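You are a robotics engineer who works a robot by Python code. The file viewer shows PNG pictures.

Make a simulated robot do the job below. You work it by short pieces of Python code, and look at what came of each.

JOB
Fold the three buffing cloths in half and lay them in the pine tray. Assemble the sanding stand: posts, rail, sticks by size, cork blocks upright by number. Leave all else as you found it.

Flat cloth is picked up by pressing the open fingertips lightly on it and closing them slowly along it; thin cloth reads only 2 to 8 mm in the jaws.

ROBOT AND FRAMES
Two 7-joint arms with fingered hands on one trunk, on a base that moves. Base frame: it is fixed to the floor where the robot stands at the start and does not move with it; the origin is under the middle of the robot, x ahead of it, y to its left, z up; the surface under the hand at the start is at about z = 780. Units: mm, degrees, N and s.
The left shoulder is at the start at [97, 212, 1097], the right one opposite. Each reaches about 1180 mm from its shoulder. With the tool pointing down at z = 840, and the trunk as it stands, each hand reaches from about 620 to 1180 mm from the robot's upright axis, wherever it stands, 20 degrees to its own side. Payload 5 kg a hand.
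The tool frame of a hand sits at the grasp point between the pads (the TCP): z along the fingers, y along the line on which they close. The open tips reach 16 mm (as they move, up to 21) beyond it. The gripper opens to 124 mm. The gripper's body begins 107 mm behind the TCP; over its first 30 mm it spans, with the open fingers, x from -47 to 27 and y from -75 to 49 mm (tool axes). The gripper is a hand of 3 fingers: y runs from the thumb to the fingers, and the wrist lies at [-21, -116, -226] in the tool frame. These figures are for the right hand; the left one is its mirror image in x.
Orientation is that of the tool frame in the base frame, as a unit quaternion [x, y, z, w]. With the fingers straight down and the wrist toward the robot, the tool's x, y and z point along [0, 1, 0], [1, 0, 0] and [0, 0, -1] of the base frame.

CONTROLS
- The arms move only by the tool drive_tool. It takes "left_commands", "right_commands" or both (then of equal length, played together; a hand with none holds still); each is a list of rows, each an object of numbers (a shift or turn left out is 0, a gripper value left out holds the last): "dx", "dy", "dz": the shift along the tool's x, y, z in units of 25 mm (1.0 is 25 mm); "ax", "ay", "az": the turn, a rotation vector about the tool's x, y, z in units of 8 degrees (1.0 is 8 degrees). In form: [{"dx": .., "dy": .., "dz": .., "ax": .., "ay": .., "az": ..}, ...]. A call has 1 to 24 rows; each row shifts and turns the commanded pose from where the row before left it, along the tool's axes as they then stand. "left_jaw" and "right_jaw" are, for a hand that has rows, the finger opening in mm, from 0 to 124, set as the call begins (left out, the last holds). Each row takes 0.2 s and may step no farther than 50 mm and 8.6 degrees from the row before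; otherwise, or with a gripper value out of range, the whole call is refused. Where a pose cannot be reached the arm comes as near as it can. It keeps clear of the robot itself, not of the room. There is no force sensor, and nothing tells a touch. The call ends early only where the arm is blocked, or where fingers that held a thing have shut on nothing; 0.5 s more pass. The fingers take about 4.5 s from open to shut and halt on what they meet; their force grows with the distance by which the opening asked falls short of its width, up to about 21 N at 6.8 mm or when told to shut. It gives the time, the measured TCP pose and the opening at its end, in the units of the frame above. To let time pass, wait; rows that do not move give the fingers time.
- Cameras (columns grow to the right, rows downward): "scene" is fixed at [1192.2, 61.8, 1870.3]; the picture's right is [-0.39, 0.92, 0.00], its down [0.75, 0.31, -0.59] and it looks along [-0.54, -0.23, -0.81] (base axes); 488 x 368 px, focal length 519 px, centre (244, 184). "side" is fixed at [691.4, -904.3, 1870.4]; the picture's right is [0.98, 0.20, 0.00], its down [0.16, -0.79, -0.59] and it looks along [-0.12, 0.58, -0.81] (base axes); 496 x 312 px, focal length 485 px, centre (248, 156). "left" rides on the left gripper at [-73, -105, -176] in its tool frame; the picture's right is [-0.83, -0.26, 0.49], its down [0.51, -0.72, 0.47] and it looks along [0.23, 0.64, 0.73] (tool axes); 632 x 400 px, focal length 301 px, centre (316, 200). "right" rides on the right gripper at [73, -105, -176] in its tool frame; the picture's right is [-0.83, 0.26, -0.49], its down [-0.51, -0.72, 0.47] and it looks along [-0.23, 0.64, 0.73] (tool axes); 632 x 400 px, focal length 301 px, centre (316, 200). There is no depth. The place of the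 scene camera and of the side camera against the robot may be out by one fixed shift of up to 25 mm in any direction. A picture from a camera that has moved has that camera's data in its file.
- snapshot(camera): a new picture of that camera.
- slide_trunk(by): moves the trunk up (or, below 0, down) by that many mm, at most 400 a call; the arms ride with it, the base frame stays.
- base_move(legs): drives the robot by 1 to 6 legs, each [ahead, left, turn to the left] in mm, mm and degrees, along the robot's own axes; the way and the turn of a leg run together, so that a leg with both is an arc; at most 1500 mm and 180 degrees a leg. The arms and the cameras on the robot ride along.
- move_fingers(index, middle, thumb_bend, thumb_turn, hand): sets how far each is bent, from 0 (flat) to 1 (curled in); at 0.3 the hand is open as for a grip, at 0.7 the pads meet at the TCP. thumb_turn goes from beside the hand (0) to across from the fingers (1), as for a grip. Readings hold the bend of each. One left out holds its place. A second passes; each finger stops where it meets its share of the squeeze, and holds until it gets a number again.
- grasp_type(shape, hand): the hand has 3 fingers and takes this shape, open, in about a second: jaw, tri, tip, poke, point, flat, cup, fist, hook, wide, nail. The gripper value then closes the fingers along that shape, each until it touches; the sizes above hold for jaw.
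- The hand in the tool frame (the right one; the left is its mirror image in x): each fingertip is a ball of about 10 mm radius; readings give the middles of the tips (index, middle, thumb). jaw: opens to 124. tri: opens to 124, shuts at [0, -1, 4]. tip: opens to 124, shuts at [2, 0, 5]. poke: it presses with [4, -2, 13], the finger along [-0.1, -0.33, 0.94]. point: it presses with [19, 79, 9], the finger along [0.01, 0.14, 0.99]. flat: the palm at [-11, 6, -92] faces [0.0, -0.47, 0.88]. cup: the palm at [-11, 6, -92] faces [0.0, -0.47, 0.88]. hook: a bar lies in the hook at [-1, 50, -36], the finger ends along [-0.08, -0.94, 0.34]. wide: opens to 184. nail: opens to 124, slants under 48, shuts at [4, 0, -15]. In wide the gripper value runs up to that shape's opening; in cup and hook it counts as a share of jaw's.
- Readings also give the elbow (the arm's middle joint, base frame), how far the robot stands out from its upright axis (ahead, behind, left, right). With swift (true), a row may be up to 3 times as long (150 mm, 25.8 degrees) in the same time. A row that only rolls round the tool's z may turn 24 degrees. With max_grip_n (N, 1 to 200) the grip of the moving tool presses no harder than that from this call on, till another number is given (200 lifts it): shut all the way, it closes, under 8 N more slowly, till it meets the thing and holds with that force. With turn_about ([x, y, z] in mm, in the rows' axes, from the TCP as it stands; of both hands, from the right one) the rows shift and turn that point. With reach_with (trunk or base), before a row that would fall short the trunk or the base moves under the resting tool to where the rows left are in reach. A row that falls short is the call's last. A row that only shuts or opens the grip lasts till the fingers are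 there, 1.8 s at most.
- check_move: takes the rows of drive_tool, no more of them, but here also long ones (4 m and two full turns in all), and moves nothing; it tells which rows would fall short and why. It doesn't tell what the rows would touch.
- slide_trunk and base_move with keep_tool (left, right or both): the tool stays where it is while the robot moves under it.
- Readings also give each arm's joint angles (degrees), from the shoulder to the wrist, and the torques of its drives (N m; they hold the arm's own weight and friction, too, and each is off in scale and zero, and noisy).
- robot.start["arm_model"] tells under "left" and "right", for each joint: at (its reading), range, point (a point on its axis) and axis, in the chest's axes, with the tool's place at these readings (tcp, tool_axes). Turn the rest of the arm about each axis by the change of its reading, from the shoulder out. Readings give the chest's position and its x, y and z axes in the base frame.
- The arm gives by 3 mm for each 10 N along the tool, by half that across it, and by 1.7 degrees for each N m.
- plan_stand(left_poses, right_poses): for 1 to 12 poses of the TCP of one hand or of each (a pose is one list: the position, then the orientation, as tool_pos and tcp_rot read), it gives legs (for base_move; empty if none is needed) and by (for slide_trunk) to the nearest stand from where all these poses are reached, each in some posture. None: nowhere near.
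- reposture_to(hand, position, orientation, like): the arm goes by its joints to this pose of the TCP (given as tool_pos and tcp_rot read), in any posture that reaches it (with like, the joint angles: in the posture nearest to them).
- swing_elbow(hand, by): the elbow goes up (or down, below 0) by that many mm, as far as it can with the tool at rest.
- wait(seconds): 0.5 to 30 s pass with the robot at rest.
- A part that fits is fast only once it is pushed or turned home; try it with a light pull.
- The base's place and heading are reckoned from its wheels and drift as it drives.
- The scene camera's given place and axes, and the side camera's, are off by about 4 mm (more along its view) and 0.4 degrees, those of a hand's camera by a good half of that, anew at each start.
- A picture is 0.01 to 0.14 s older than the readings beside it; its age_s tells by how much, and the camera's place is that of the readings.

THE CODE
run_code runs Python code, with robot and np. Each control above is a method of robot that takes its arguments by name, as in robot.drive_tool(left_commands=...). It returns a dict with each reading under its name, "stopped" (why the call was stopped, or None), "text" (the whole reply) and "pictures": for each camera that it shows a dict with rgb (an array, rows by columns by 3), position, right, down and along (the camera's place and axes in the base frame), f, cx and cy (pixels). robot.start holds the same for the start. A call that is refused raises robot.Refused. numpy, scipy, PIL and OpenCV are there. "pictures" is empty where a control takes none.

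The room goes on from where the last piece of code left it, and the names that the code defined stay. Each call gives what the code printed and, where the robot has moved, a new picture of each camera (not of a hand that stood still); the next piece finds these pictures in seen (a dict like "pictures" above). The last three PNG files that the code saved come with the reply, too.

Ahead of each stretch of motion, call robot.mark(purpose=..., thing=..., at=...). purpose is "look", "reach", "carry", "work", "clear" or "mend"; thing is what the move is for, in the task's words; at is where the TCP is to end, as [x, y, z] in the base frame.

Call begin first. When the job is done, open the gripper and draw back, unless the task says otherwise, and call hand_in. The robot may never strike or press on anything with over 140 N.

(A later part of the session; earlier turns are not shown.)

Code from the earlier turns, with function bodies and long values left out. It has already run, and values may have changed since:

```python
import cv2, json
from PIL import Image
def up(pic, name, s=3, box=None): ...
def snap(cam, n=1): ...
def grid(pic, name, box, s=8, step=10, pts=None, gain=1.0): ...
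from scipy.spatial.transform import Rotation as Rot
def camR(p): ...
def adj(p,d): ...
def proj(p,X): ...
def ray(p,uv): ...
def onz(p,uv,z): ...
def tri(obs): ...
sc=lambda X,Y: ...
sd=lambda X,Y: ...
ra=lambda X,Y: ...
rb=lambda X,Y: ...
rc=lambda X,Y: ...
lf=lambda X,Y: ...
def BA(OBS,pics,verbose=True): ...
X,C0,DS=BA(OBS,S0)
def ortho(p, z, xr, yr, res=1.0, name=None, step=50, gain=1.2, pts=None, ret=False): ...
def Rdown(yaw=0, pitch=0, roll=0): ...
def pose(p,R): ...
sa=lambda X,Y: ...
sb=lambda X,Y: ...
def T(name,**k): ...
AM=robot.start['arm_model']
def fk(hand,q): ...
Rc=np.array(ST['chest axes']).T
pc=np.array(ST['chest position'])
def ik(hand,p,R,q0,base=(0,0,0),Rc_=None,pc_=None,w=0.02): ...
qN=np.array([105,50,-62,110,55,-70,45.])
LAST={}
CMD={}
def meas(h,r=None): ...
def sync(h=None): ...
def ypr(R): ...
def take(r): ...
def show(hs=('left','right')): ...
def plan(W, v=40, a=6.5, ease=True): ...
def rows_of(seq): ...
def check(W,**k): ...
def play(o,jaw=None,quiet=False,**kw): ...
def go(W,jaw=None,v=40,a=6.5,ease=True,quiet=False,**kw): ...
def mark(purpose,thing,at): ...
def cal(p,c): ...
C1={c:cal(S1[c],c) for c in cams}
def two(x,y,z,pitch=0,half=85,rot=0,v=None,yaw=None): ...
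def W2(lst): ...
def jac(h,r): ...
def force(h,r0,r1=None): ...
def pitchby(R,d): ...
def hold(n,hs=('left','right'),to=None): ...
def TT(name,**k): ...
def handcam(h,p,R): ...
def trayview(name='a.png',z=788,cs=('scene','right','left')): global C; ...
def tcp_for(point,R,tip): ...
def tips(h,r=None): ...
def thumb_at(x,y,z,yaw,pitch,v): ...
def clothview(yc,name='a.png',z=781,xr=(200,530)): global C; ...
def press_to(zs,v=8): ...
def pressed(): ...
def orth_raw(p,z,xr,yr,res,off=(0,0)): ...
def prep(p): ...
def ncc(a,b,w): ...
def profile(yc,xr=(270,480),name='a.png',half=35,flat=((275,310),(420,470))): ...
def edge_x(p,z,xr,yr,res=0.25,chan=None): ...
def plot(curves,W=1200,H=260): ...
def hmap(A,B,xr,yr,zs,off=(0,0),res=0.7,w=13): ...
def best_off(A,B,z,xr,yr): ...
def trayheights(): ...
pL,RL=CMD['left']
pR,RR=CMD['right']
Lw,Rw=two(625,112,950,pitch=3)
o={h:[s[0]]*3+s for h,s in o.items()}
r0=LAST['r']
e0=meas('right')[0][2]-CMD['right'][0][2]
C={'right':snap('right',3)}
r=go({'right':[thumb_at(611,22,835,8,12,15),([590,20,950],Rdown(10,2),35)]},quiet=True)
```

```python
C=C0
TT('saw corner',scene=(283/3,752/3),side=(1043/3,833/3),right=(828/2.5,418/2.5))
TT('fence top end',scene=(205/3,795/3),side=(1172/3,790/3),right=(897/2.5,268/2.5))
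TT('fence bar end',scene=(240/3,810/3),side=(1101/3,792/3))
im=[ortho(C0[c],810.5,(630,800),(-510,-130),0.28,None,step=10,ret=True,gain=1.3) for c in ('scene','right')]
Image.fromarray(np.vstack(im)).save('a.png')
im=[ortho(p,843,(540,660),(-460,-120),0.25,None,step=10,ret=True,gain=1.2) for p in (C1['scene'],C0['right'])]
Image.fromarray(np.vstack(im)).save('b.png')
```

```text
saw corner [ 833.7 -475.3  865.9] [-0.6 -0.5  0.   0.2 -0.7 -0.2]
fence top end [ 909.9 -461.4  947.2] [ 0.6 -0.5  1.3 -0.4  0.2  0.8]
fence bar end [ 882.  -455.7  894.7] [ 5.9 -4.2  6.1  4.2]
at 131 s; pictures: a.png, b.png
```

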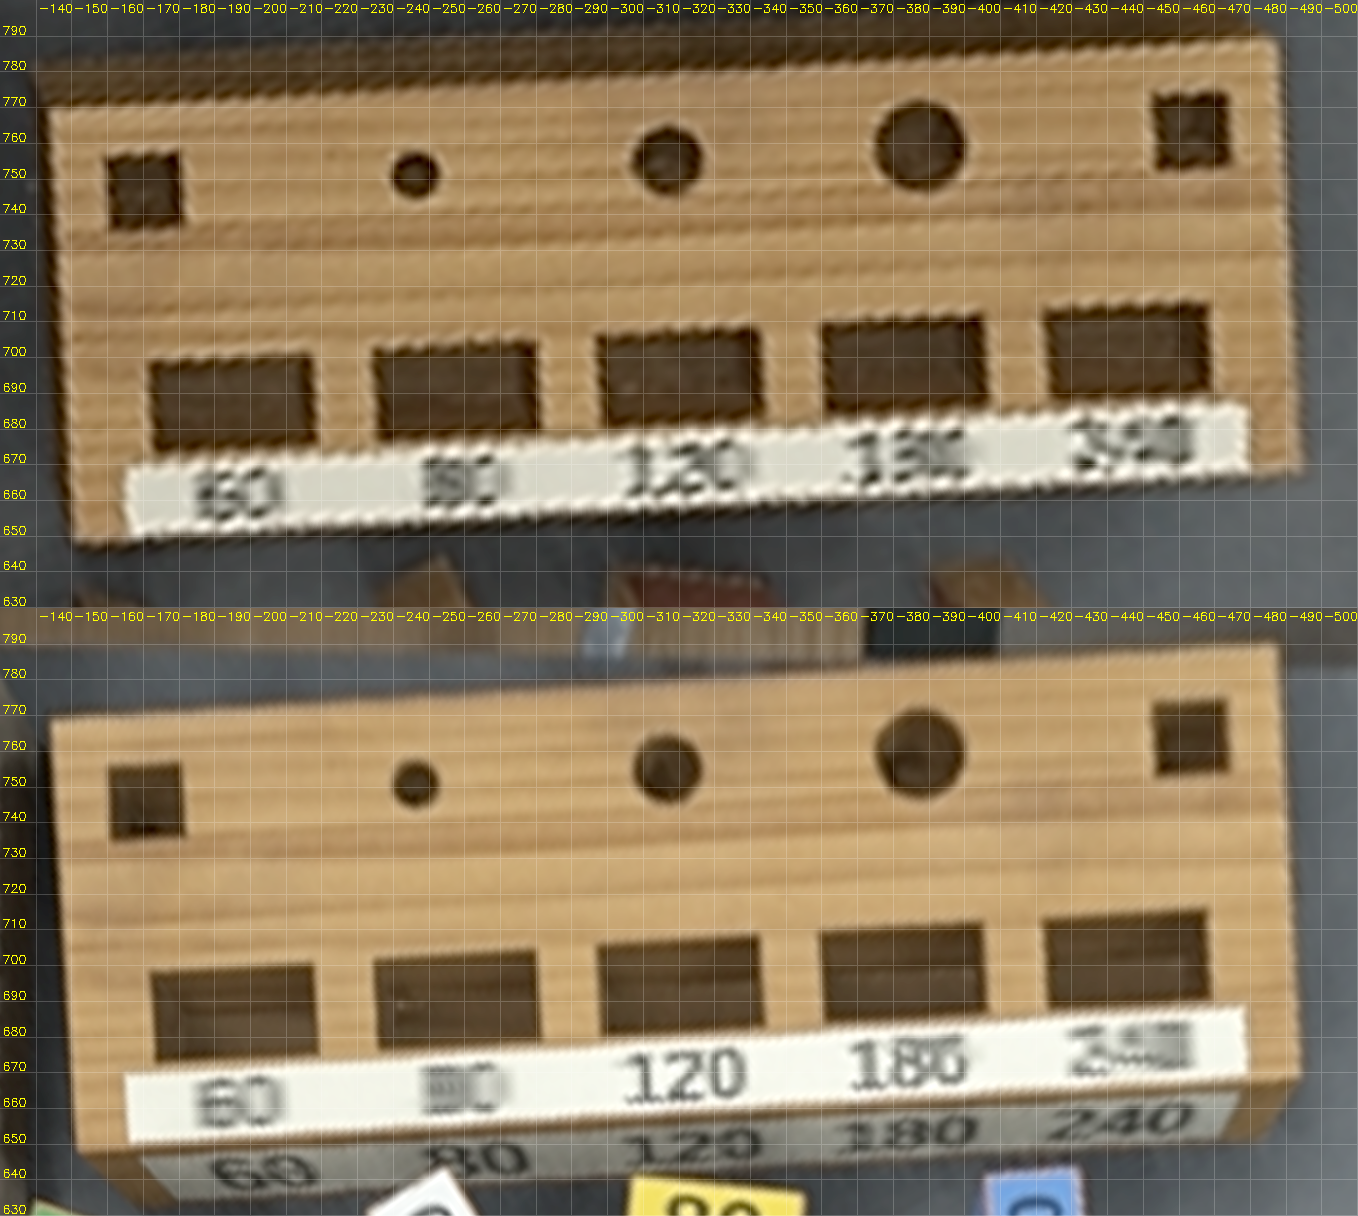

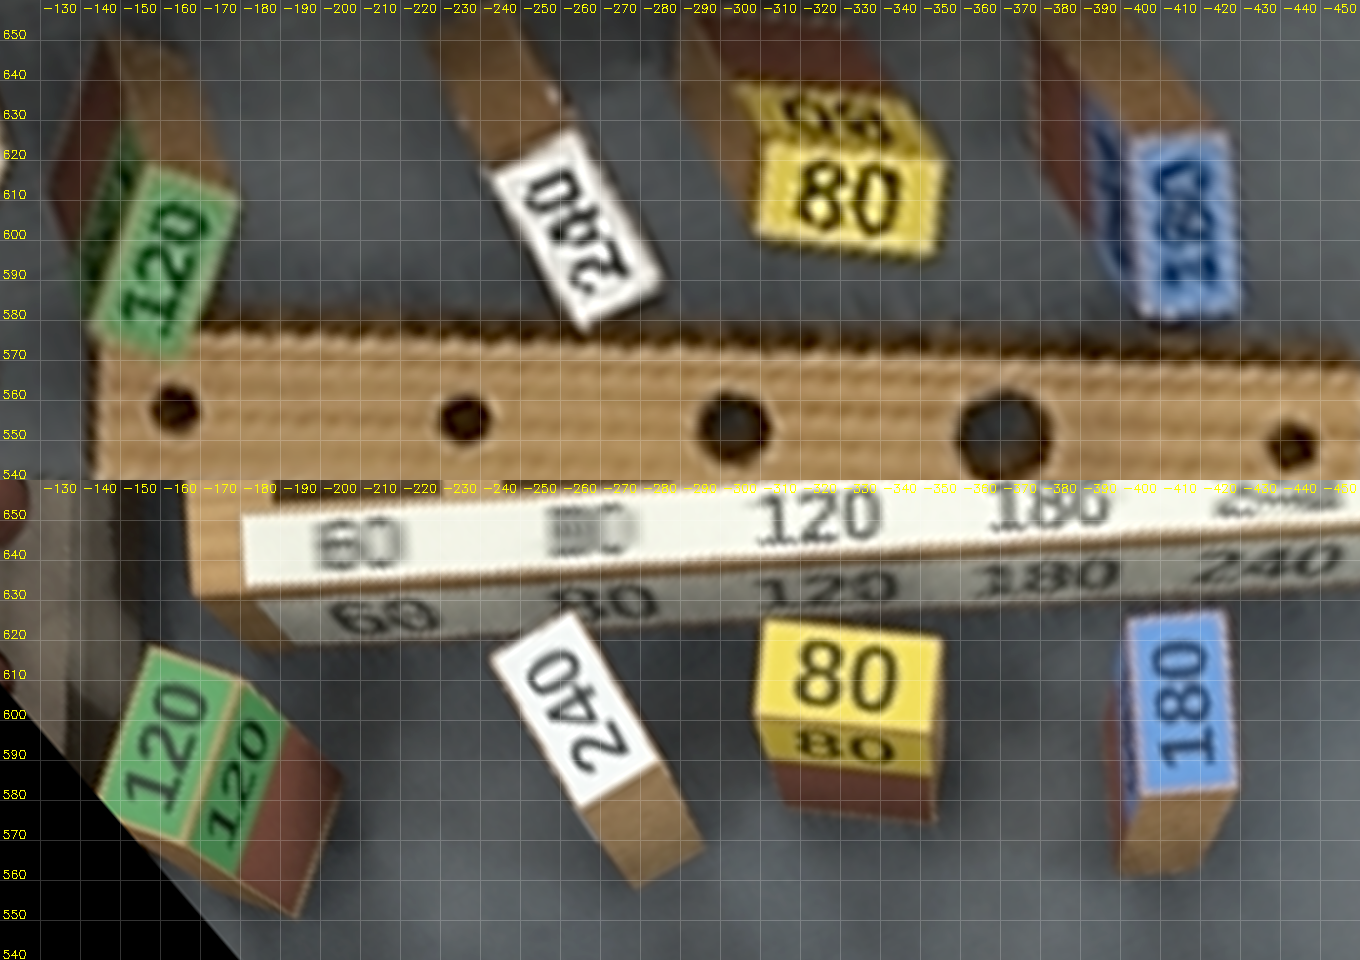

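```python
show()
```

```text
t 131.5 stopped None base [-277.1, -39.9, 0.2] chest [-200.1, -39.1, 1107.4]
  left [625.4 197.6 948.4] ypr [-11.9   3.2   0.1] err [ 0.4  0.6 -1.6] w 24.6 tips [[-8.2, 22.0, 5.1], [16.1, 23.0, 5.7], [0.3, -23.4, 3.9]] 
     q [117.1, 47.2, -68.7, 91.0, 64.1, -70.0, 30.8] tq [40.22, 1.33, 17.7, 3.56, -0.89, 1.22, -0.21] el [161.0, 502.1, 1055.9] bend [0.62, 0.61, 0.62, 1.0]
  right [591.   20.2 950.1] ypr [9.9 1.9 0.2] err [1.  0.2 0.1] w 25.8 tips [[9.0, 23.0, 4.2], [-16.6, 22.8, 4.8], [-1.0, -24.8, 4.1]] 
     q [119.9, 22.6, -72.7, 90.5, 52.7, -82.3, 54.7] tq [43.28, 0.03, 23.19, 4.08, -1.22, 0.88, 0.12] el [271.0, -401.0, 1059.9] bend [0.61, 0.62, 0.62, 1.0]
at 131 s; pictures: none, as the robot has not moved
```

```python
S=cal(snap('scene',8),'scene'); D=cal(snap('side',8),'side'); RH=snap('right',4)
Image.fromarray(cv2.resize(S['rgb'],None,fx=2.5,fy=2.5,interpolation=cv2.INTER_CUBIC)).save('s.png')
Image.fromarray(cv2.resize(D['rgb'],None,fx=2.5,fy=2.5,interpolation=cv2.INTER_CUBIC)).save('d.png')
Image.fromarray(cv2.resize(RH['rgb'],None,fx=2,fy=2,interpolation=cv2.INTER_CUBIC)).save('r.png')
print(AM['right']['range'],AM['left']['range'],qN)
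print(pc,Rc,LAST['r'].keys())
import time
```

```text
[[-66.0, 170.0], [-23.0, 147.0], [-147.0, 147.0], [2.0, 144.0], [-164.0, 164.0], [-115.0, 115.0], [-172.0, 172.0]] [[-66.0, 170.0], [-23.0, 147.0], [-147.0, 147.0], [2.0, 144.0], [-164.0, 164.0], [-115.0, 115.0], [-172.0, 172.0]] [105.  50. -62. 110.  55. -70.  45.]
[  80.7   -0.  1108.9] [[ 0.8 -0.   0.6]
 [ 0.   1.   0. ]
 [-0.6  0.   0.8]] dict_keys(['stopped', 'text', 'clock', 'left_tool_pos', 'left_tcp_rot', 'left_width', 'left_shape', 'left_bend', 'left_fingertips', 'left_joint angles', 'left_joint torques', 'left_elbow', 'right_tool_pos', 'right_tcp_rot', 'right_width', 'right_shape', 'right_bend', 'right_fingertips', 'right_joint angles', 'right_joint torques', 'right_elbow', 'trunk travel left (down, up)', 'robot x, y, heading', 'stands out', 'chest position', 'chest axes', 'pictures', 'arm_model', "left joints allow a turn about the tool's z of", "right joints allow a turn about the tool's z of", 'stopped in row 6 (left hand)', 'stopped in row 5 (right hand)'])
at 131 s; pictures: s.png, d.png, r.png
```

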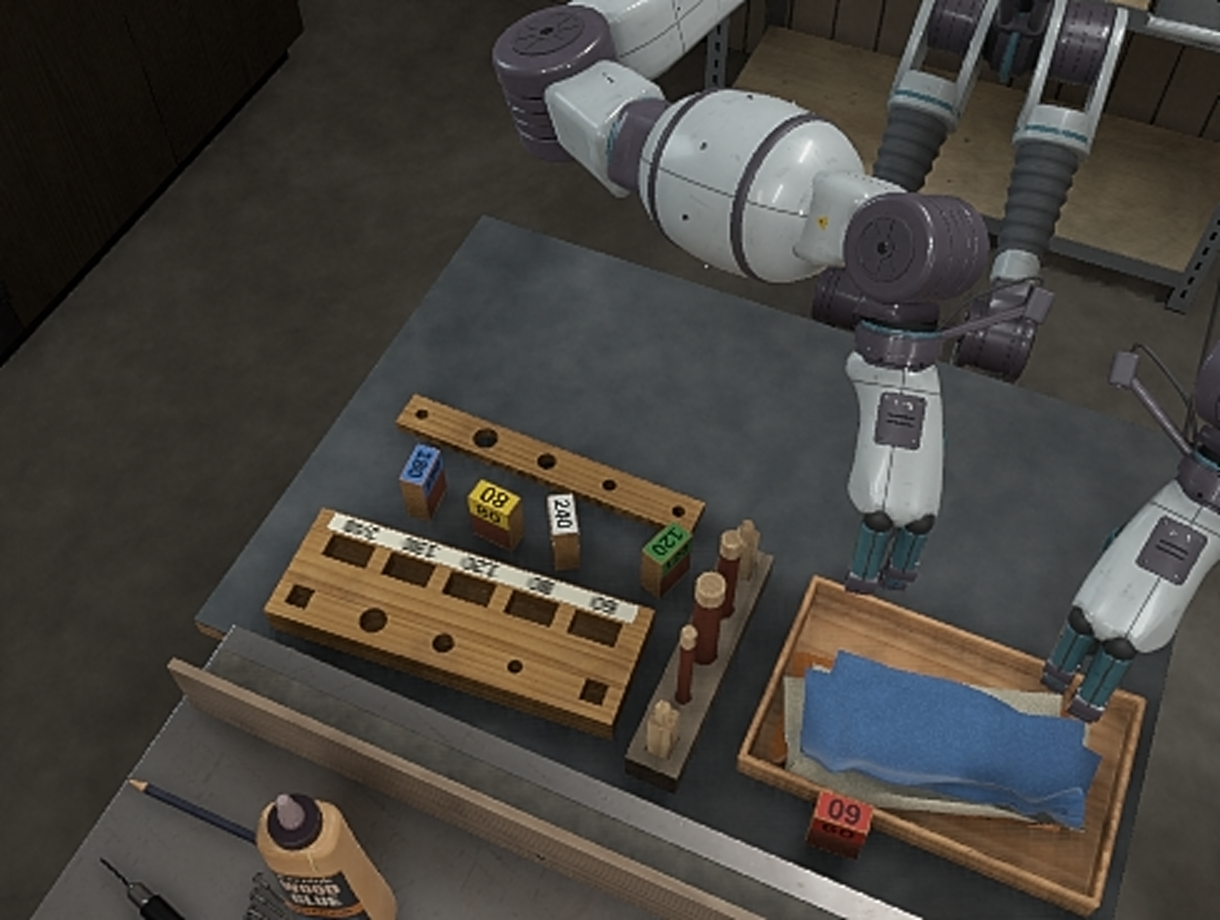

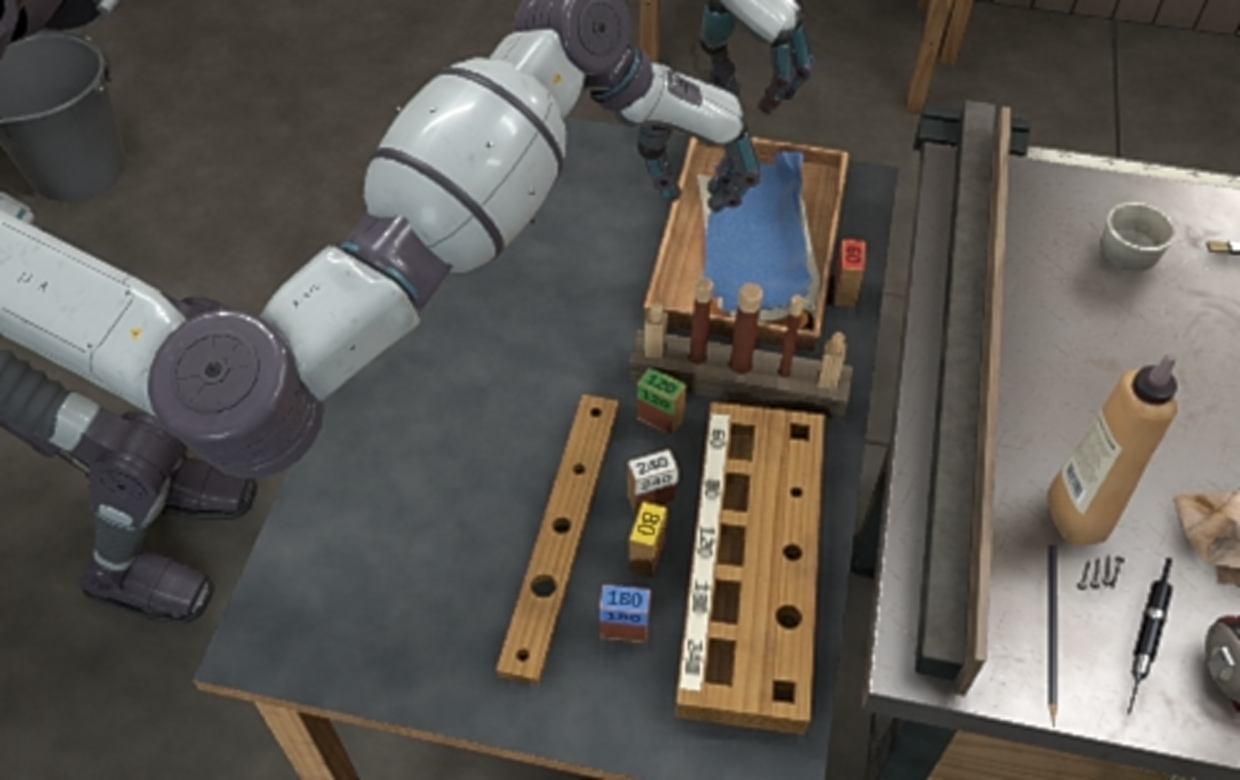

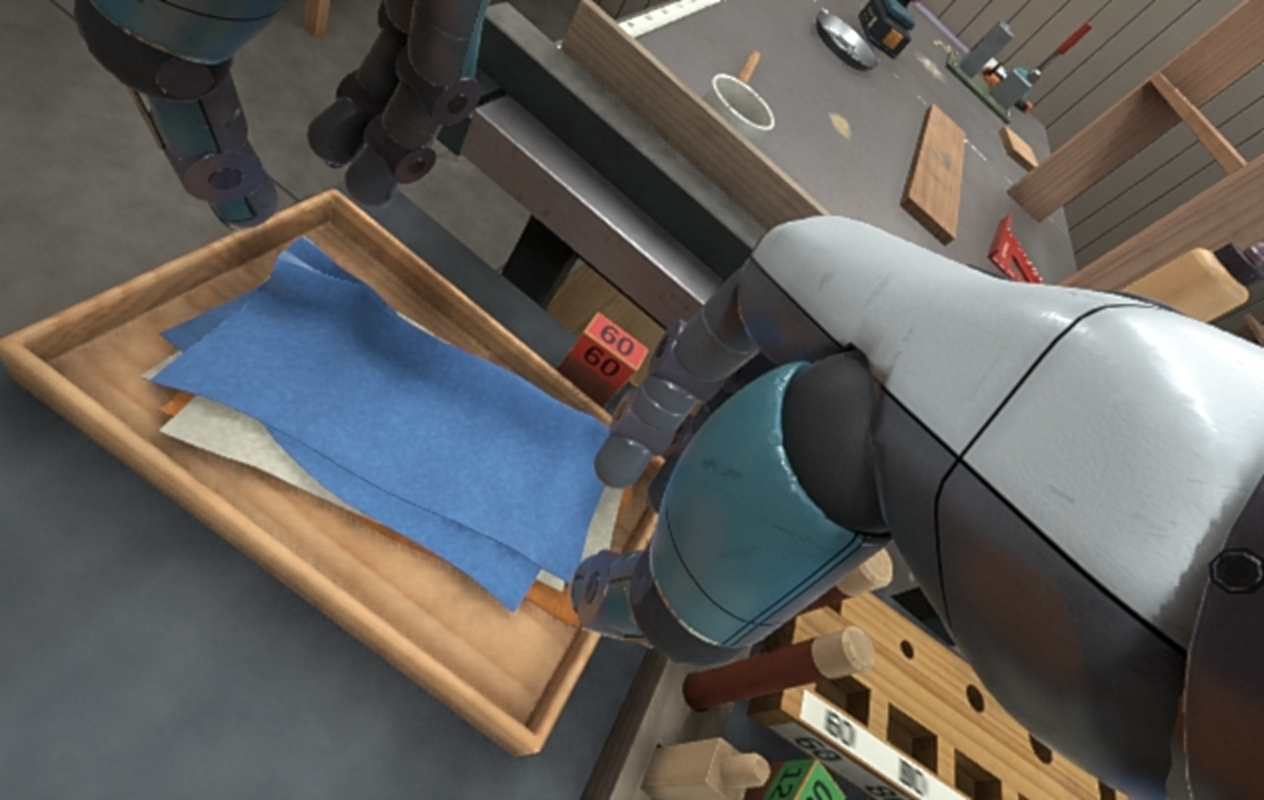

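```python
PR=[('farpost',(765,-96,852),89),('farpost up',(765,-96,950),89),('nearpost',(571,-92,852),89),('holeR',(763,-459,852),3.4),('railpick',(515,-460,797),-2),('railput',(763,-456,885),3.4),
    ('stickS',(717,-95,910),80),('stickS up',(717,-95,1030),80),('stickM',(620,-95,910),80),('stickM up',(620,-95,1030),80),('putS up',(750,-246,1030),10),('putB up',(758,-387,1030),10),('putB',(758,-387,910),10),
    ('slot240',(700,-445,840),93),('slot180',(697,-383,840),93)]
PL=[('nearpost',(571,-92,852),-91),('nearpost up',(571,-92,950),-91),('farpost',(765,-96,852),-91),('holeL',(746,-175,852),3.4),('railpick',(523,-212,797),-2),('railput',(748,-208,885),3.4),
    ('stickS',(717,-95,910),-80),('stickS up',(717,-95,1030),-80),('stickM up',(620,-95,1030),-80),('putB up',(758,-387,1030),-60),
    ('b60',(777,66,840),-88),('b80',(610,-332,840),-96),('b120',(594,-162,840),-19),('b180',(604,-416,840),4),('b240',(603,-264,840),31),('s60',(686,-195,845),-87),('s240',(701,-445,845),-87)]
def evalbase(b,verbose=False):
    out=[]
    for h,PP in (('right',PR),('left',PL)):
        for n,p,yaw in PP:
            q0=np.array(qN,float); 
            q,e,m,el=ik(h,p,Rdown(yaw),q0,base=b)
            if e>2:
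                q0[6]=q0[6]+(yaw if h=='right' else -yaw); q2,e2,m2,el2=ik(h,p,Rdown(yaw),q0,base=b)
                if e2<e: q,e,m,el=q2,e2,m2,el2
            out.append((h,n,e,m.min(),q,el))
            if verbose: print(h,n,round(e,1),round(m.min(),1),q.round(0),el.round(0))
    return out
for b in [(-200,-230,0),(-150,-230,0),(-100,-230,0),(-150,-300,0)]:
    o=evalbase(b); print(b,[(h[0],n,round(e),round(m)) for h,n,e,m,_,_ in o if e>1 or m<10])
_=evalbase((-150,-230,0),True)
```

```text
(-200, -230, 0) []
(-150, -230, 0) []
(-100, -230, 0) [('r', 'railpick', 0, 8)]
(-150, -300, 0) []
right farpost 0.0 29.5 [116.   7. -70.  49.  99. -74. -52.] [ 422. -463. 1031.]
right farpost up 0.0 29.3 [124.   6. -72.  47. 105. -77. -50.] [ 426. -460. 1094.]
right nearpost 0.0 45.3 [110.  22. -71.  93.  90. -69. -23.] [ 389. -592.  986.]
right holeR 0.0 44.4 [110.  45. -69.  90.  55. -71.  41.] [ 301. -754. 1012.]
right railpick 0.0 14.6 [103.  64. -74. 129.  45. -77.  69.] [ 171. -857. 1013.]
right railput 0.0 42.6 [113.  45. -70.  90.  57. -72.  41.] [ 306. -753. 1031.]
right stickS 0.0 37.7 [120.  15. -75.  68.  98. -68. -31.] [ 417. -529. 1060.]
right stickS up 0.0 34.8 [125.  12. -66.  64.  96. -78. -29.] [ 422. -507. 1106.]
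right stickM 0.0 44.6 [117.  22. -73.  88.  92. -67. -17.] [ 401. -586. 1041.]
right stickM up 0.0 38.8 [123.  19. -67.  85.  95. -76. -15.] [ 410. -567. 1093.]
right putS up 0.0 32.9 [127.  27. -73.  85.  63. -82.  46.] [ 389. -627. 1121.]
right putB up 0.0 31.1 [120.  37. -62.  87.  62. -84.  34.] [ 349. -703. 1078.]
right putB 0.0 41.4 [115.  40. -70.  90.  59. -74.  38.] [ 331. -723. 1040.]
right slot240 0.0 32.8 [111.  41. -68.  71. 109. -82. -66.] [ 322. -730. 1014.]
right slot180 0.0 34.8 [111.  37. -68.  74. 107. -80. -61.] [ 337. -705. 1006.]
left nearpost 0.0 40.3 [106.  48. -65. 100. 104. -75. -45.] [274. 318. 995.]
left nearpost up 0.0 35.2 [114.  48. -64.  99. 109. -80. -41.] [ 288.  315. 1043.]
left farpost 0.0 33.2 [115.  28. -69.  57. 107. -82. -65.] [ 378.  180. 1028.]
left holeL 0.0 36.4 [117.  31. -80.  91.  50. -79.  64.] [ 371.  198. 1038.]
left railpick 0.0 20.0 [115.  38. -89. 124.  44. -86.  85.] [ 338.  251. 1027.]
left railput 0.0 34.7 [120.  28. -81.  89.  52. -80.  65.] [ 386.  172. 1063.]
left stickS 0.0 37.3 [114.  37. -66.  75. 102. -78. -45.] [ 346.  241. 1033.]
left stickS up 0.0 30.3 [123.  35. -65.  72. 106. -85. -42.] [ 359.  227. 1095.]
left stickM up 0.0 33.1 [121.  44. -63.  92. 107. -82. -31.] [ 314.  291. 1082.]
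left putB up 0.0 31.9 [126.   9. -67.  61.  85. -73. -10.] [ 425.   23. 1112.]
left b60 0.0 27.7 [115.  35. -67.  47. 108. -87. -77.] [ 355.  226. 1033.]
left b80 0.0 42.6 [110.  22. -70.  85.  96. -72. -39.] [388. 134. 984.]
left b120 0.0 28.4 [111.  45. -76. 116.  53. -74.  52.] [ 302.  293. 1013.]
left b180 0.0 27.5 [125.  11. -93.  97.  52. -87.  92.] [ 424.   35. 1093.]
left b240 0.0 19.6 [ 132.   21. -102.  105.   60.  -95.  115.] [ 403.  122. 1144.]
left s60 0.0 40.3 [109.  30. -66.  79.  98. -75. -44.] [363. 196. 991.]
left s240 0.0 29.0 [115.   6. -74.  61.  95. -68. -38.] [ 420.   -3. 1020.]
at 131 s; pictures: none, as the robot has not moved
```

```python
sync()
W={'right':[((655,70,1000),Rdown(80))],'left':[((520,235,1000),Rdown(-80))]}
r=check(W,a=8)
```

```text
12 rows: every row is in reach
left fingertips at the last pose, as now bent (base frame): [[516.0, 212.0, 996.0], [540.0, 215.0, 995.0], [516.0, 259.0, 996.0]]
right fingertips at the last pose, as now bent (base frame): [[650.0, 94.0, 994.0], [675.0, 90.0, 994.0], [651.0, 46.0, 995.0]]
at 131 s; pictures: scene, side
```

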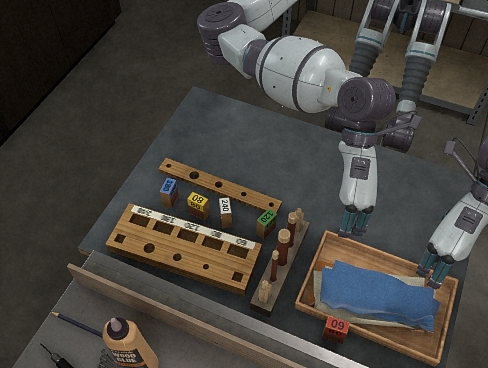

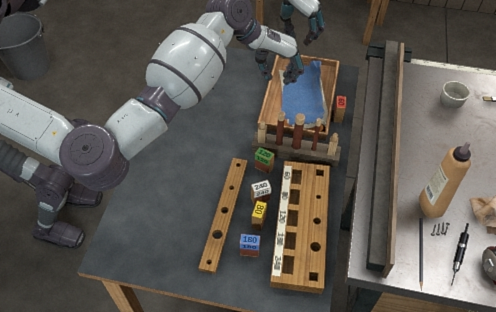

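```python
print(onz(S,(120,15),0),onz(S,(115,22),0),onz(S,(0,145),0),onz(S,(60,80),0), LAST['r']['stands out'])
print(onz(D,(20,60),0),onz(D,(70,240),0))
```

```text
[ -858.8 -1614.6     0. ] [ -792.  -1607.9     0. ] [  208.6 -1629.6     0. ] [ -269.5 -1622.9     0. ] [980.0, 300.0, 630.0, 450.0]
[-963.5  839.5   -0. ] [-230.1 -153.7    0. ]
at 131 s; pictures: none, as the robot has not moved
```

```python
mark('reach','posts',(762,-120,1000))
r=go(W,jaw=44,a=8,v=45)
if not r['stopped']:
    r=take(robot.base_move(legs=[[107,-190,0]])); sync(); print(r['text'][:300]); show()
```

```text
t 134.4 stopped None base [-277.1, -39.9, 0.2] chest [-200.0, -39.0, 1107.2]
  right [655.1  70.9 999.7] ypr [80.4 -0.1 -0.2] err [ 0.1  0.9 -0.3] w 42.0 tips [[9.4, 31.4, 5.1], [-16.1, 32.9, 5.0], [0.0, -33.4, 4.7]] 
     q [123.8, 6.4, -61.7, 46.7, 93.4, -81.0, -41.8] tq [48.93, 0.74, 16.94, 6.53, 0.73, 0.93, 0.16] el [296.9, -270.9, 1096.9] bend [0.56, 0.56, 0.56, 1.0]
  left [ 520.7  235.  1000.5] ypr [-79.9   0.2  -0.2] err [0.7 0.  0.5] w 40.9 tips [[-8.1, 30.7, 5.1], [15.3, 31.7, 5.7], [-0.4, -33.1, 4.1]] 
     q [116.4, 49.6, -58.7, 82.1, 108.3, -88.0, -45.9] tq [40.08, 1.85, 16.46, 1.46, 0.46, 0.68, -0.25] el [146.0, 518.0, 1060.1] bend [0.56, 0.56, 0.57, 1.0]
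clock: 136.8
left_tool_pos: [628.0, 42.9, 1000.8]
left_tcp_rot: [0.996, 0.085, -0.002, 0.002]
left_width: 40.9
left_shape: jaw
left_bend: [0.56, 0.56, 0.57, 1.0]
left_fingertips: [[-8.1, 30.7, 5.1], [15.3, 31.7, 5.7], [-0.4, -33.1, 4.1]]
left_joint angles: [116.4, 49.5, -58.8, 82.1, 108.3, -88.0, -4
t 136.8 stopped None base [-176.2, -228.5, 0.2] chest [-94.4, -227.3, 1107.2]
  left [ 628.    42.9 1000.8] ypr [-80.2   0.2  -0.2] err [0. 0. 0.] w 40.9 tips [[-8.1, 30.7, 5.1], [15.3, 31.7, 5.7], [-0.4, -33.1, 4.1]] 
     q [116.4, 49.5, -58.8, 82.1, 108.3, -88.0, -45.8] tq [38.79, 1.98, 17.66, 3.05, 0.86, 0.65, -0.05] el [255.1, 327.0, 1060.1] bend [0.56, 0.56, 0.57, 1.0]
  right [ 761.1 -122.4  999.5] ypr [79.8 -0.1 -0.2] err [0. 0. 0.] w 42.0 tips [[9.4, 31.4, 5.1], [-16.1, 32.9, 5.0], [0.0, -33.4, 4.7]] 
     q [123.7, 6.6, -61.7, 47.0, 93.3, -80.9, -41.4] tq [49.81, 0.84, 16.57, 6.24, 0.69, 0.81, 0.15] el [400.9, -464.0, 1096.0] bend [0.56, 0.56, 0.56, 1.0]
at 137 s; pictures: scene, right, left, side
```

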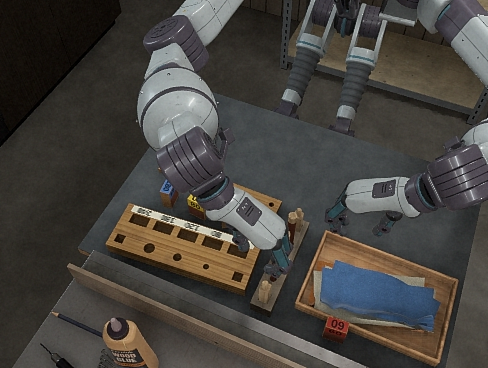

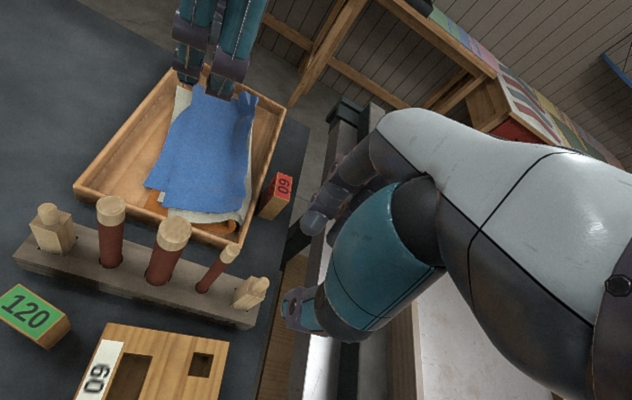

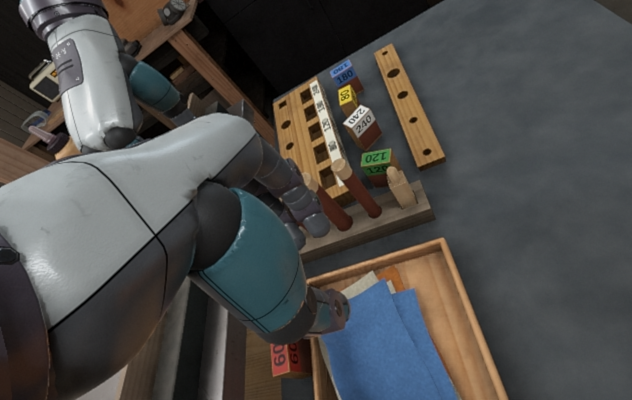

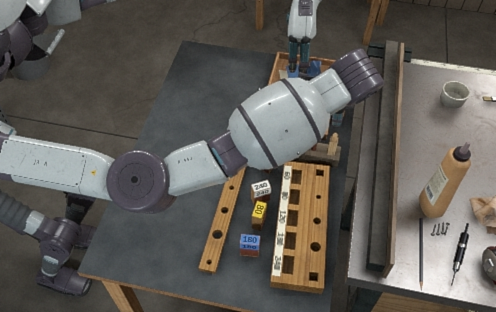

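```python
def Rz(d): return Rot.from_euler('z',d,degrees=True).as_matrix()
def rect(c,sx,sy,yaw,z):
    P=np.array([[-sx,-sy,0],[sx,-sy,0],[sx,sy,0],[-sx,sy,0]])/2@Rz(yaw).T+np.array([c[0],c[1],z]); return [(P[i],P[(i+1)%4]) for i in range(4)]
def box(c,sx,sy,yaw,z0,z1):
    a=rect(c,sx,sy,yaw,z0); b=rect(c,sx,sy,yaw,z1); return a+b+[(a[i][0],b[i][0]) for i in range(4)]
def circ(c,d,z,n=24):
    t=np.linspace(0,2*np.pi,n+1); P=np.c_[c[0]+d/2*np.cos(t),c[1]+d/2*np.sin(t),np.full(n+1,float(z))]; return [(P[i],P[i+1]) for i in range(n)]
def over(p,segs,name=None,s=8,bx=None,pad=14,gain=1.2,al=0.55,segs2=None,both=True):
    allp=np.array([q for sg in segs+(segs2 or []) for q in sg]); uv=proj(p,allp)
    H,Wd=p['rgb'].shape[:2]
    if bx is None: bx=(max(0,int(uv[:,0].min()-pad)),max(0,int(uv[:,1].min()-pad)),min(Wd,int(uv[:,0].max()+pad)),min(H,int(uv[:,1].max()+pad)))
    x0,y0,x1,y1=bx
    im=np.clip(255*(p['rgb'][y0:y1,x0:x1]/255.)**(1/gain),0,255).astype(np.uint8)
    im=cv2.resize(im,None,fx=s,fy=s,interpolation=cv2.INTER_CUBIC); ov=im.copy()
    for sg,col in ((segs,(0,255,255)),(segs2 or [],(255,0,255))):
        for a,b in sg:
            u=(proj(p,np.array([a,b]))-[x0,y0])*s-0.5
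            cv2.line(ov,tuple(np.round(u[0]*16).astype(int)),tuple(np.round(u[1]*16).astype(int)),col,1,cv2.LINE_AA,4)
    o=cv2.addWeighted(im,1-al,ov,al,0)
    for x in range((x0//10+1)*10,x1,10):
        X_=int((x-x0)*s); cv2.line(im,(X_,0),(X_,6),(255,255,0),1); cv2.putText(im,str(x),(X_-12,18),cv2.FONT_HERSHEY_SIMPLEX,0.38,(255,255,0),1)
    for y in range((y0//10+1)*10,y1,10):
        Y_=int((y-y0)*s); cv2.line(im,(0,Y_),(6,Y_),(255,255,0),1); cv2.putText(im,str(y),(8,Y_+4),cv2.FONT_HERSHEY_SIMPLEX,0.38,(255,255,0),1)
    if both: o=np.hstack([im,o])
    if name: Image.fromarray(o).save(name)
    return o
def post(c,yaw,z0=810,zs=867): return box(c,20,20,yaw,z0,zs)+circ(c,10,zs)+circ(c,10,zs+19)
RH=snap('right',6); LH=snap('left',6); RH1=RH; LH1=LH
over(RH,post((769,-96.3),-1)+rect((745.9,-170.7),21,21,3.45,810.5)+circ((720.5,-95.4),12,934)+circ((720.5,-95.4),13,810),'a.png',s=6)
over(RH,post((574.6,-92),-1)+circ((624.4,-94.3),18,934)+circ((672.6,-95.5),24,934),'b.png',s=4)
_=over(LH,post((574.6,-92),-1)+circ((624.4,-94.3),18,934),'c.png',s=6)
```

```text
at 137 s; pictures: a.png, b.png, c.png
```

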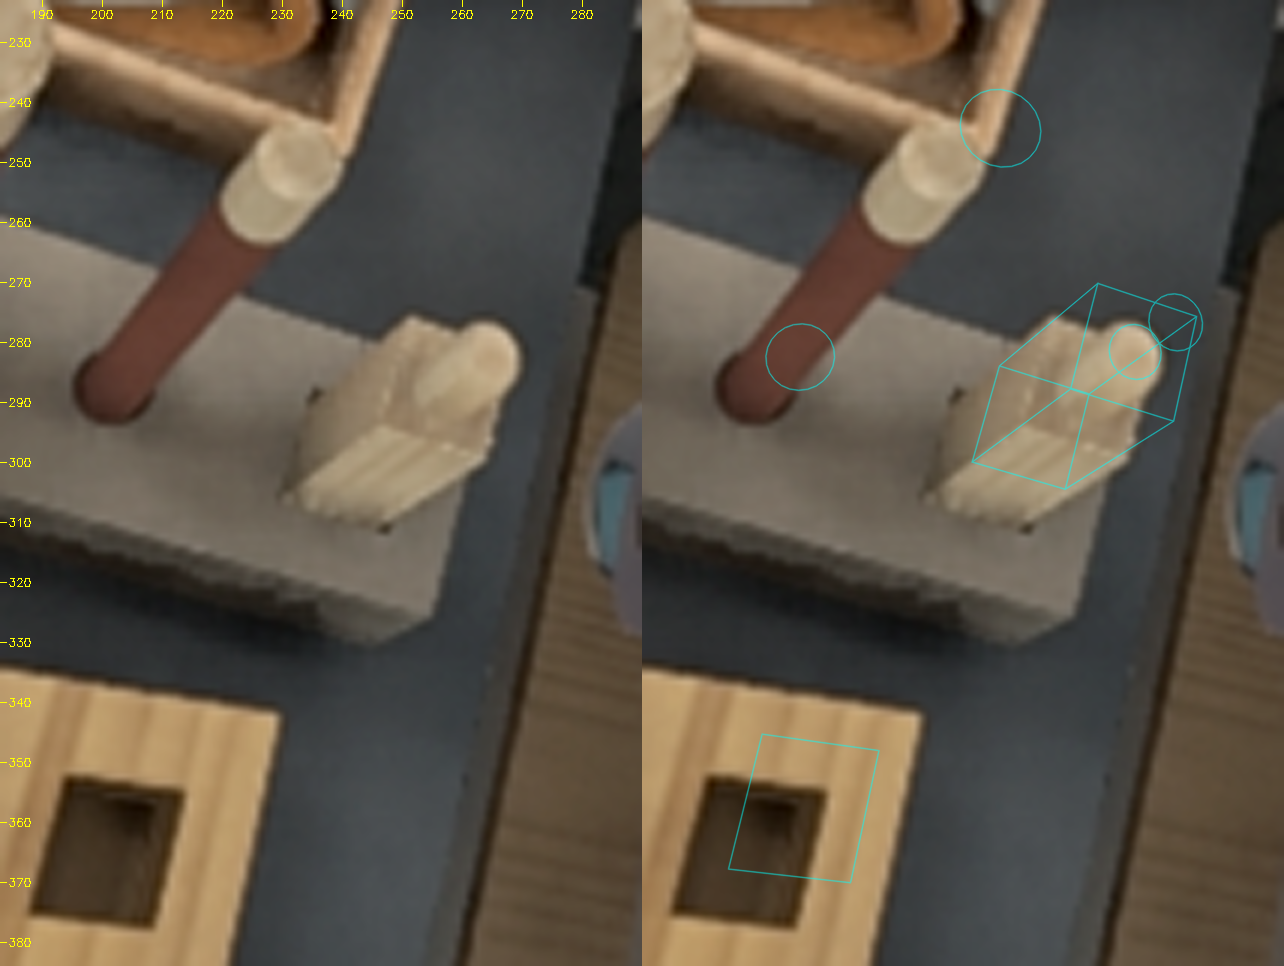

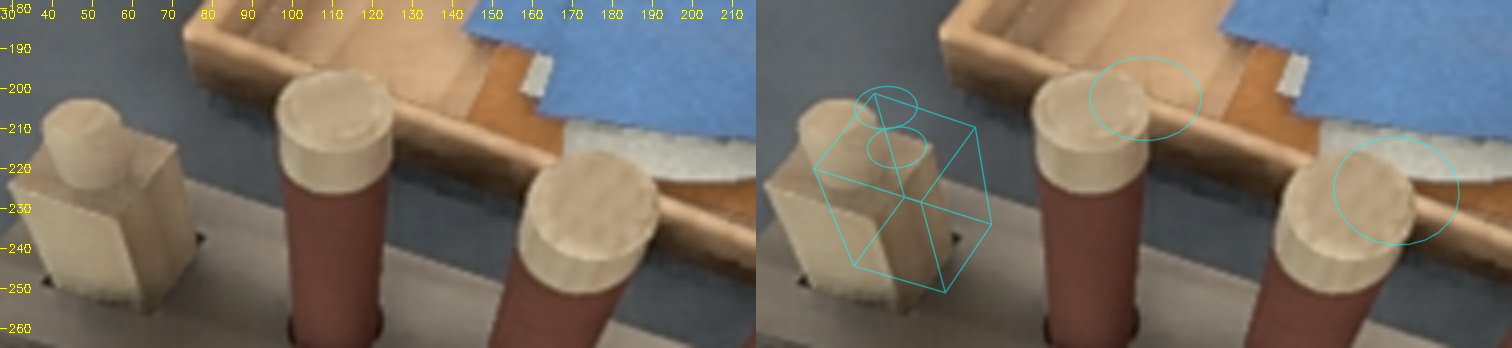

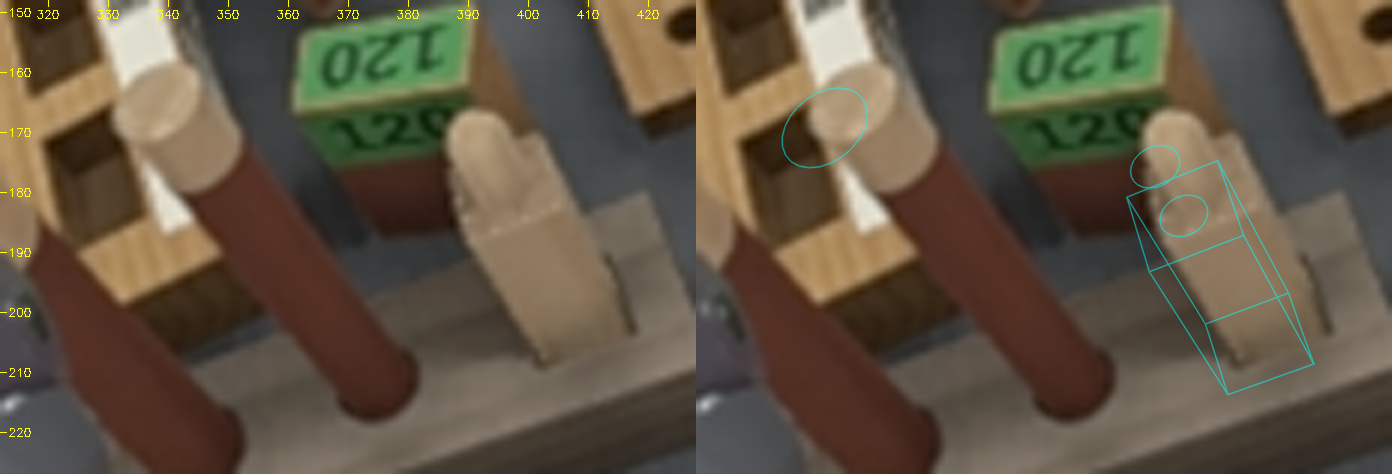

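```python
np.set_printoptions(precision=1,suppress=True,linewidth=160)
def oz(p,uvs,z): 
    P=np.array([onz(p,uv,z) for uv in uvs]); print(P[:,:2].round(1).tolist(),'mean',P[:,:2].mean(0).round(2)); return P
P=oz(RH,[(251.7,275.5),(247,293.7),(264.5,299.7)],867); print((P[0]+P[2])/2)
P=oz(RH,[(235,288),(230,305.5),(247.5,312)],810); print((P[0]+P[2])/2)
P=oz(RH,[(194,352.3),(213.7,355),(208.7,377.5),(188,375)],810.5)
P=oz(RH,[(71.5,214.5),(57.5,232.3),(29.5,223.5)],867); print((P[0]+P[2])/2)
P=oz(RH,[(78,237),(63.5,256.5),(37.5,248.5)],810); print((P[0]+P[2])/2)
print('left')
P=oz(LH,[(401.5,170.3),(406,182),(390.3,187.5)],867); print((P[0]+P[2])/2)
P=oz(LH,[(413,190.5),(418,203.3),(402,209.5)],810); print((P[0]+P[2])/2)
for n,a,b in [('med top',(110.7,206),(338,165)),('near corner',(71.5,214.5),(390.3,187.5)),('med hole',(110.7,260.5),(375,211))]:
    print(n,tri([(RH,a),(LH,b)]))
```

```text
[[752.7, -94.2], [752.5, -114.2], [772.5, -115.2]] mean [ 759.2 -107.9]
[ 762.6 -104.7  867. ]
[[751.4, -93.5], [751.3, -114.6], [773.6, -116.7]] mean [ 758.8 -108.2]
[ 762.5 -105.1  810. ]
[[728.0, -168.8], [748.5, -167.7], [749.9, -188.4], [729.2, -189.3]] mean [ 738.9 -178.5]
[[580.2, -89.3], [579.4, -107.9], [559.1, -107.4]] mean [ 572.9 -101.5]
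[569.7 -98.3 867. ]
[[580.2, -87.5], [579.0, -109.9], [556.8, -109.0]] mean [ 572.  -102.1]
[568.5 -98.2 810. ]
left
[[559.6, -106.7], [559.6, -87.4], [579.4, -88.7]] mean [566.2 -94.2]
[569.5 -97.7 867. ]
[[558.6, -110.2], [558.6, -87.9], [581.2, -87.7]] mean [566.1 -95.3]
[569.9 -98.9 810. ]
med top (array([617.5, -99.6, 932. ]), array([ 0.6,  0.1,  0.8, -0.7]))
near corner (array([579.9, -89. , 866.3]), array([-0.2, -0. , -0.3,  0.2]))
med hole (array([ 617.6, -101.4,  810.1]), array([ 0.1,  0. ,  0.1, -0.1]))
at 137 s; pictures: none, as the robot has not moved
```

```python
mark('reach','far post',(759.1,-104.7,853))
R88=Rdown(88)
r=go({'right':[((759.1,-106,945),Rdown(87)),((759.1,-104.7,895),R88,30),((759.1,-104.7,853),R88,20)]})
RH=snap('right',6); RH2=RH
_=over(RH,post((762.6,-104.8),-2)+rect((738.9,-178.5),20.6,20.6,3.2,810.5)+circ((714,-103.2),13,810),'a.png',s=5)
```

```text
t 138.6 stopped None base [-176.0, -229.0, 0.2] chest [-93.7, -228.6, 1107.2]
  right [ 759.6 -106.   852.4] ypr [87.8  0.  -0.1] err [ 0.5 -1.3 -0.6] w 42.0 tips [[9.4, 31.4, 5.1], [-16.1, 32.9, 5.0], [0.0, -33.4, 4.7]] 
     q [114.8, 4.0, -62.7, 43.4, 92.6, -77.2, -54.4] tq [49.98, -0.56, 15.77, 7.79, 0.94, 0.67, 0.17] el [396.1, -442.8, 1020.9] bend [0.56, 0.56, 0.56, 1.0]
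at 139 s; pictures: scene, right, side, a.png
```

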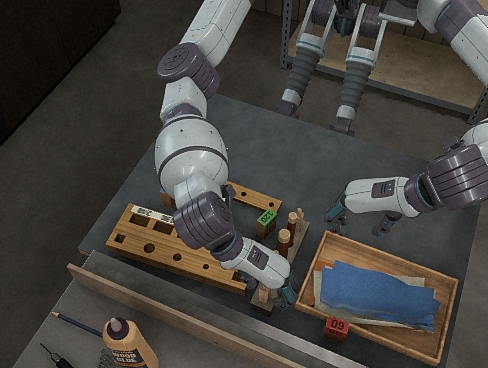

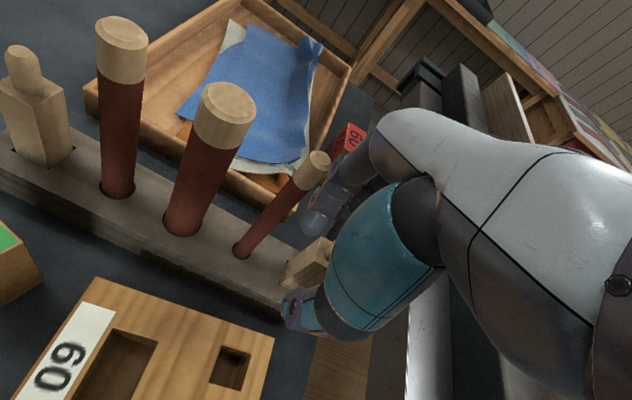

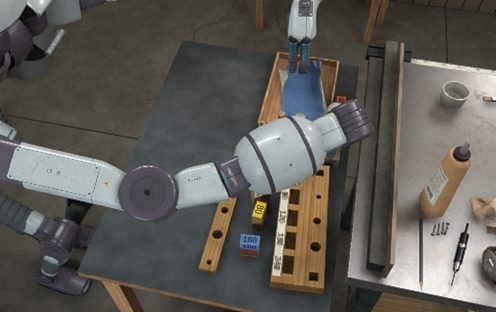

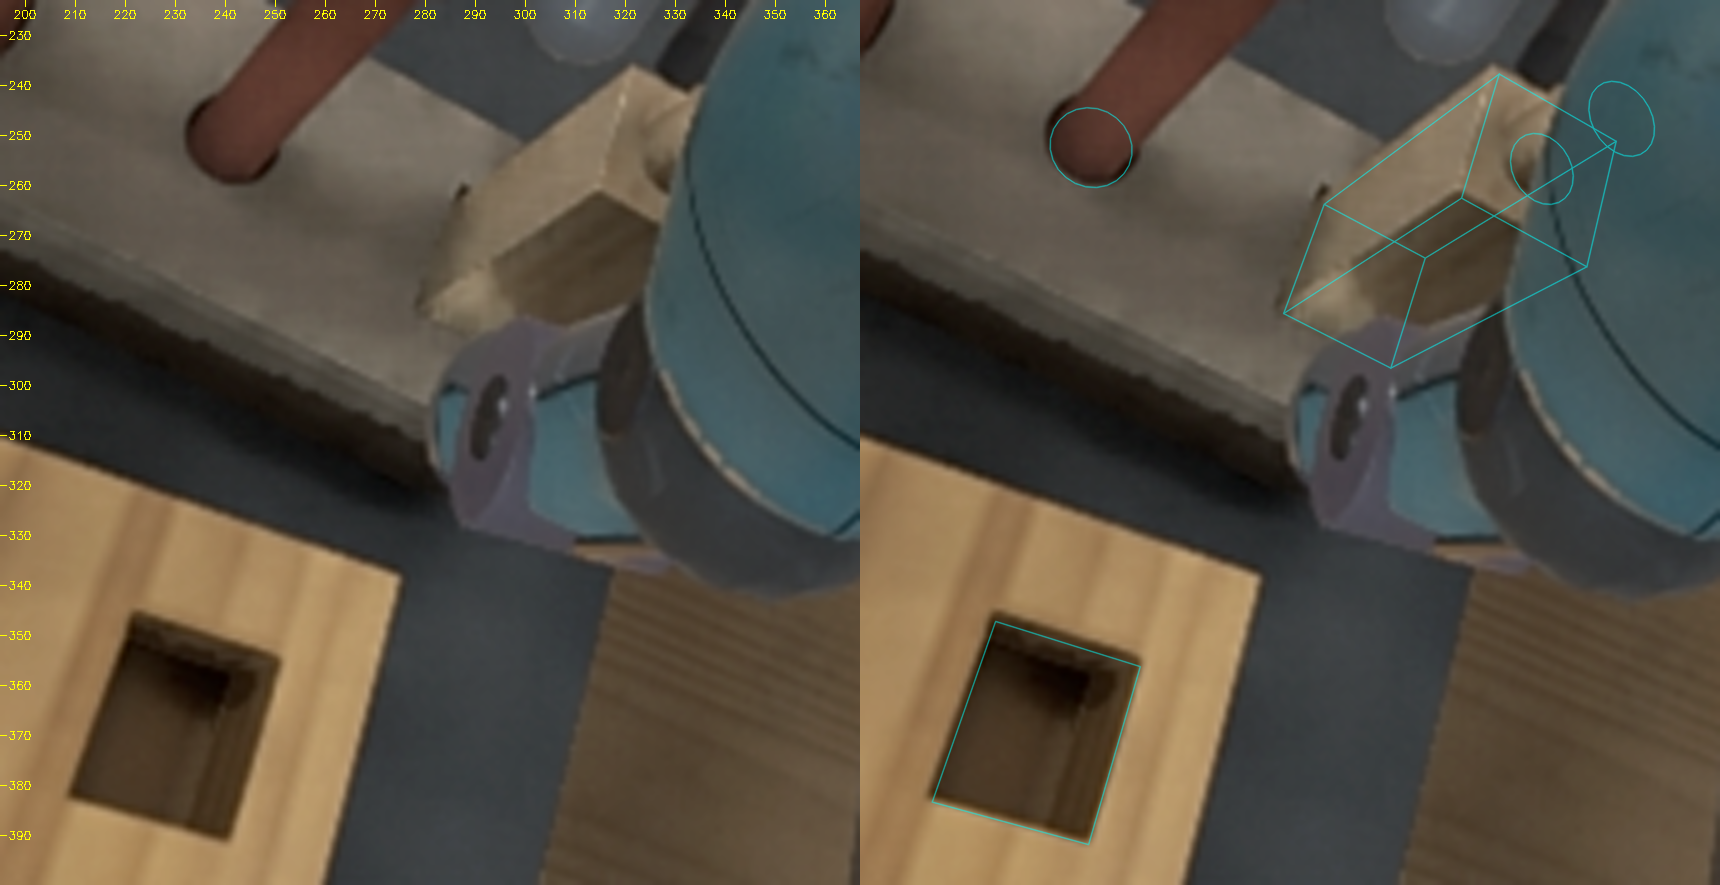

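```python
T=tips('right'); print(T, proj(RH,T))
def ball(p,c,r,n=32):
    d=c-p['position']; d/=np.linalg.norm(d); a=np.cross(d,[0,0,1.]); a/=np.linalg.norm(a); b=np.cross(d,a)
    t=np.linspace(0,2*np.pi,n+1); P=c+r*(np.outer(np.cos(t),a)+np.outer(np.sin(t),b)); return [(P[i],P[i+1]) for i in range(n)]
P=oz(RH,[(321.3,236),(315,261)],867); print(P.mean(0)+[10,-0.35,0])
_=over(RH,ball(RH,T[0],10)+ball(RH,T[1],10)+ball(RH,T[2],11),'a.png',s=7,gain=1.6)
```

```text
[[ 751.4  -74.3  847.3]
 [ 776.9  -73.7  847.4]
 [ 758.3 -139.4  847.7]] [[313.9 225.3]
 [340.9 239.2]
 [299.7 309.7]]
[[751.5, -93.7], [751.7, -113.5]] mean [ 751.6 -103.6]
[ 761.6 -104.   867. ]
at 139 s; pictures: a.png
```

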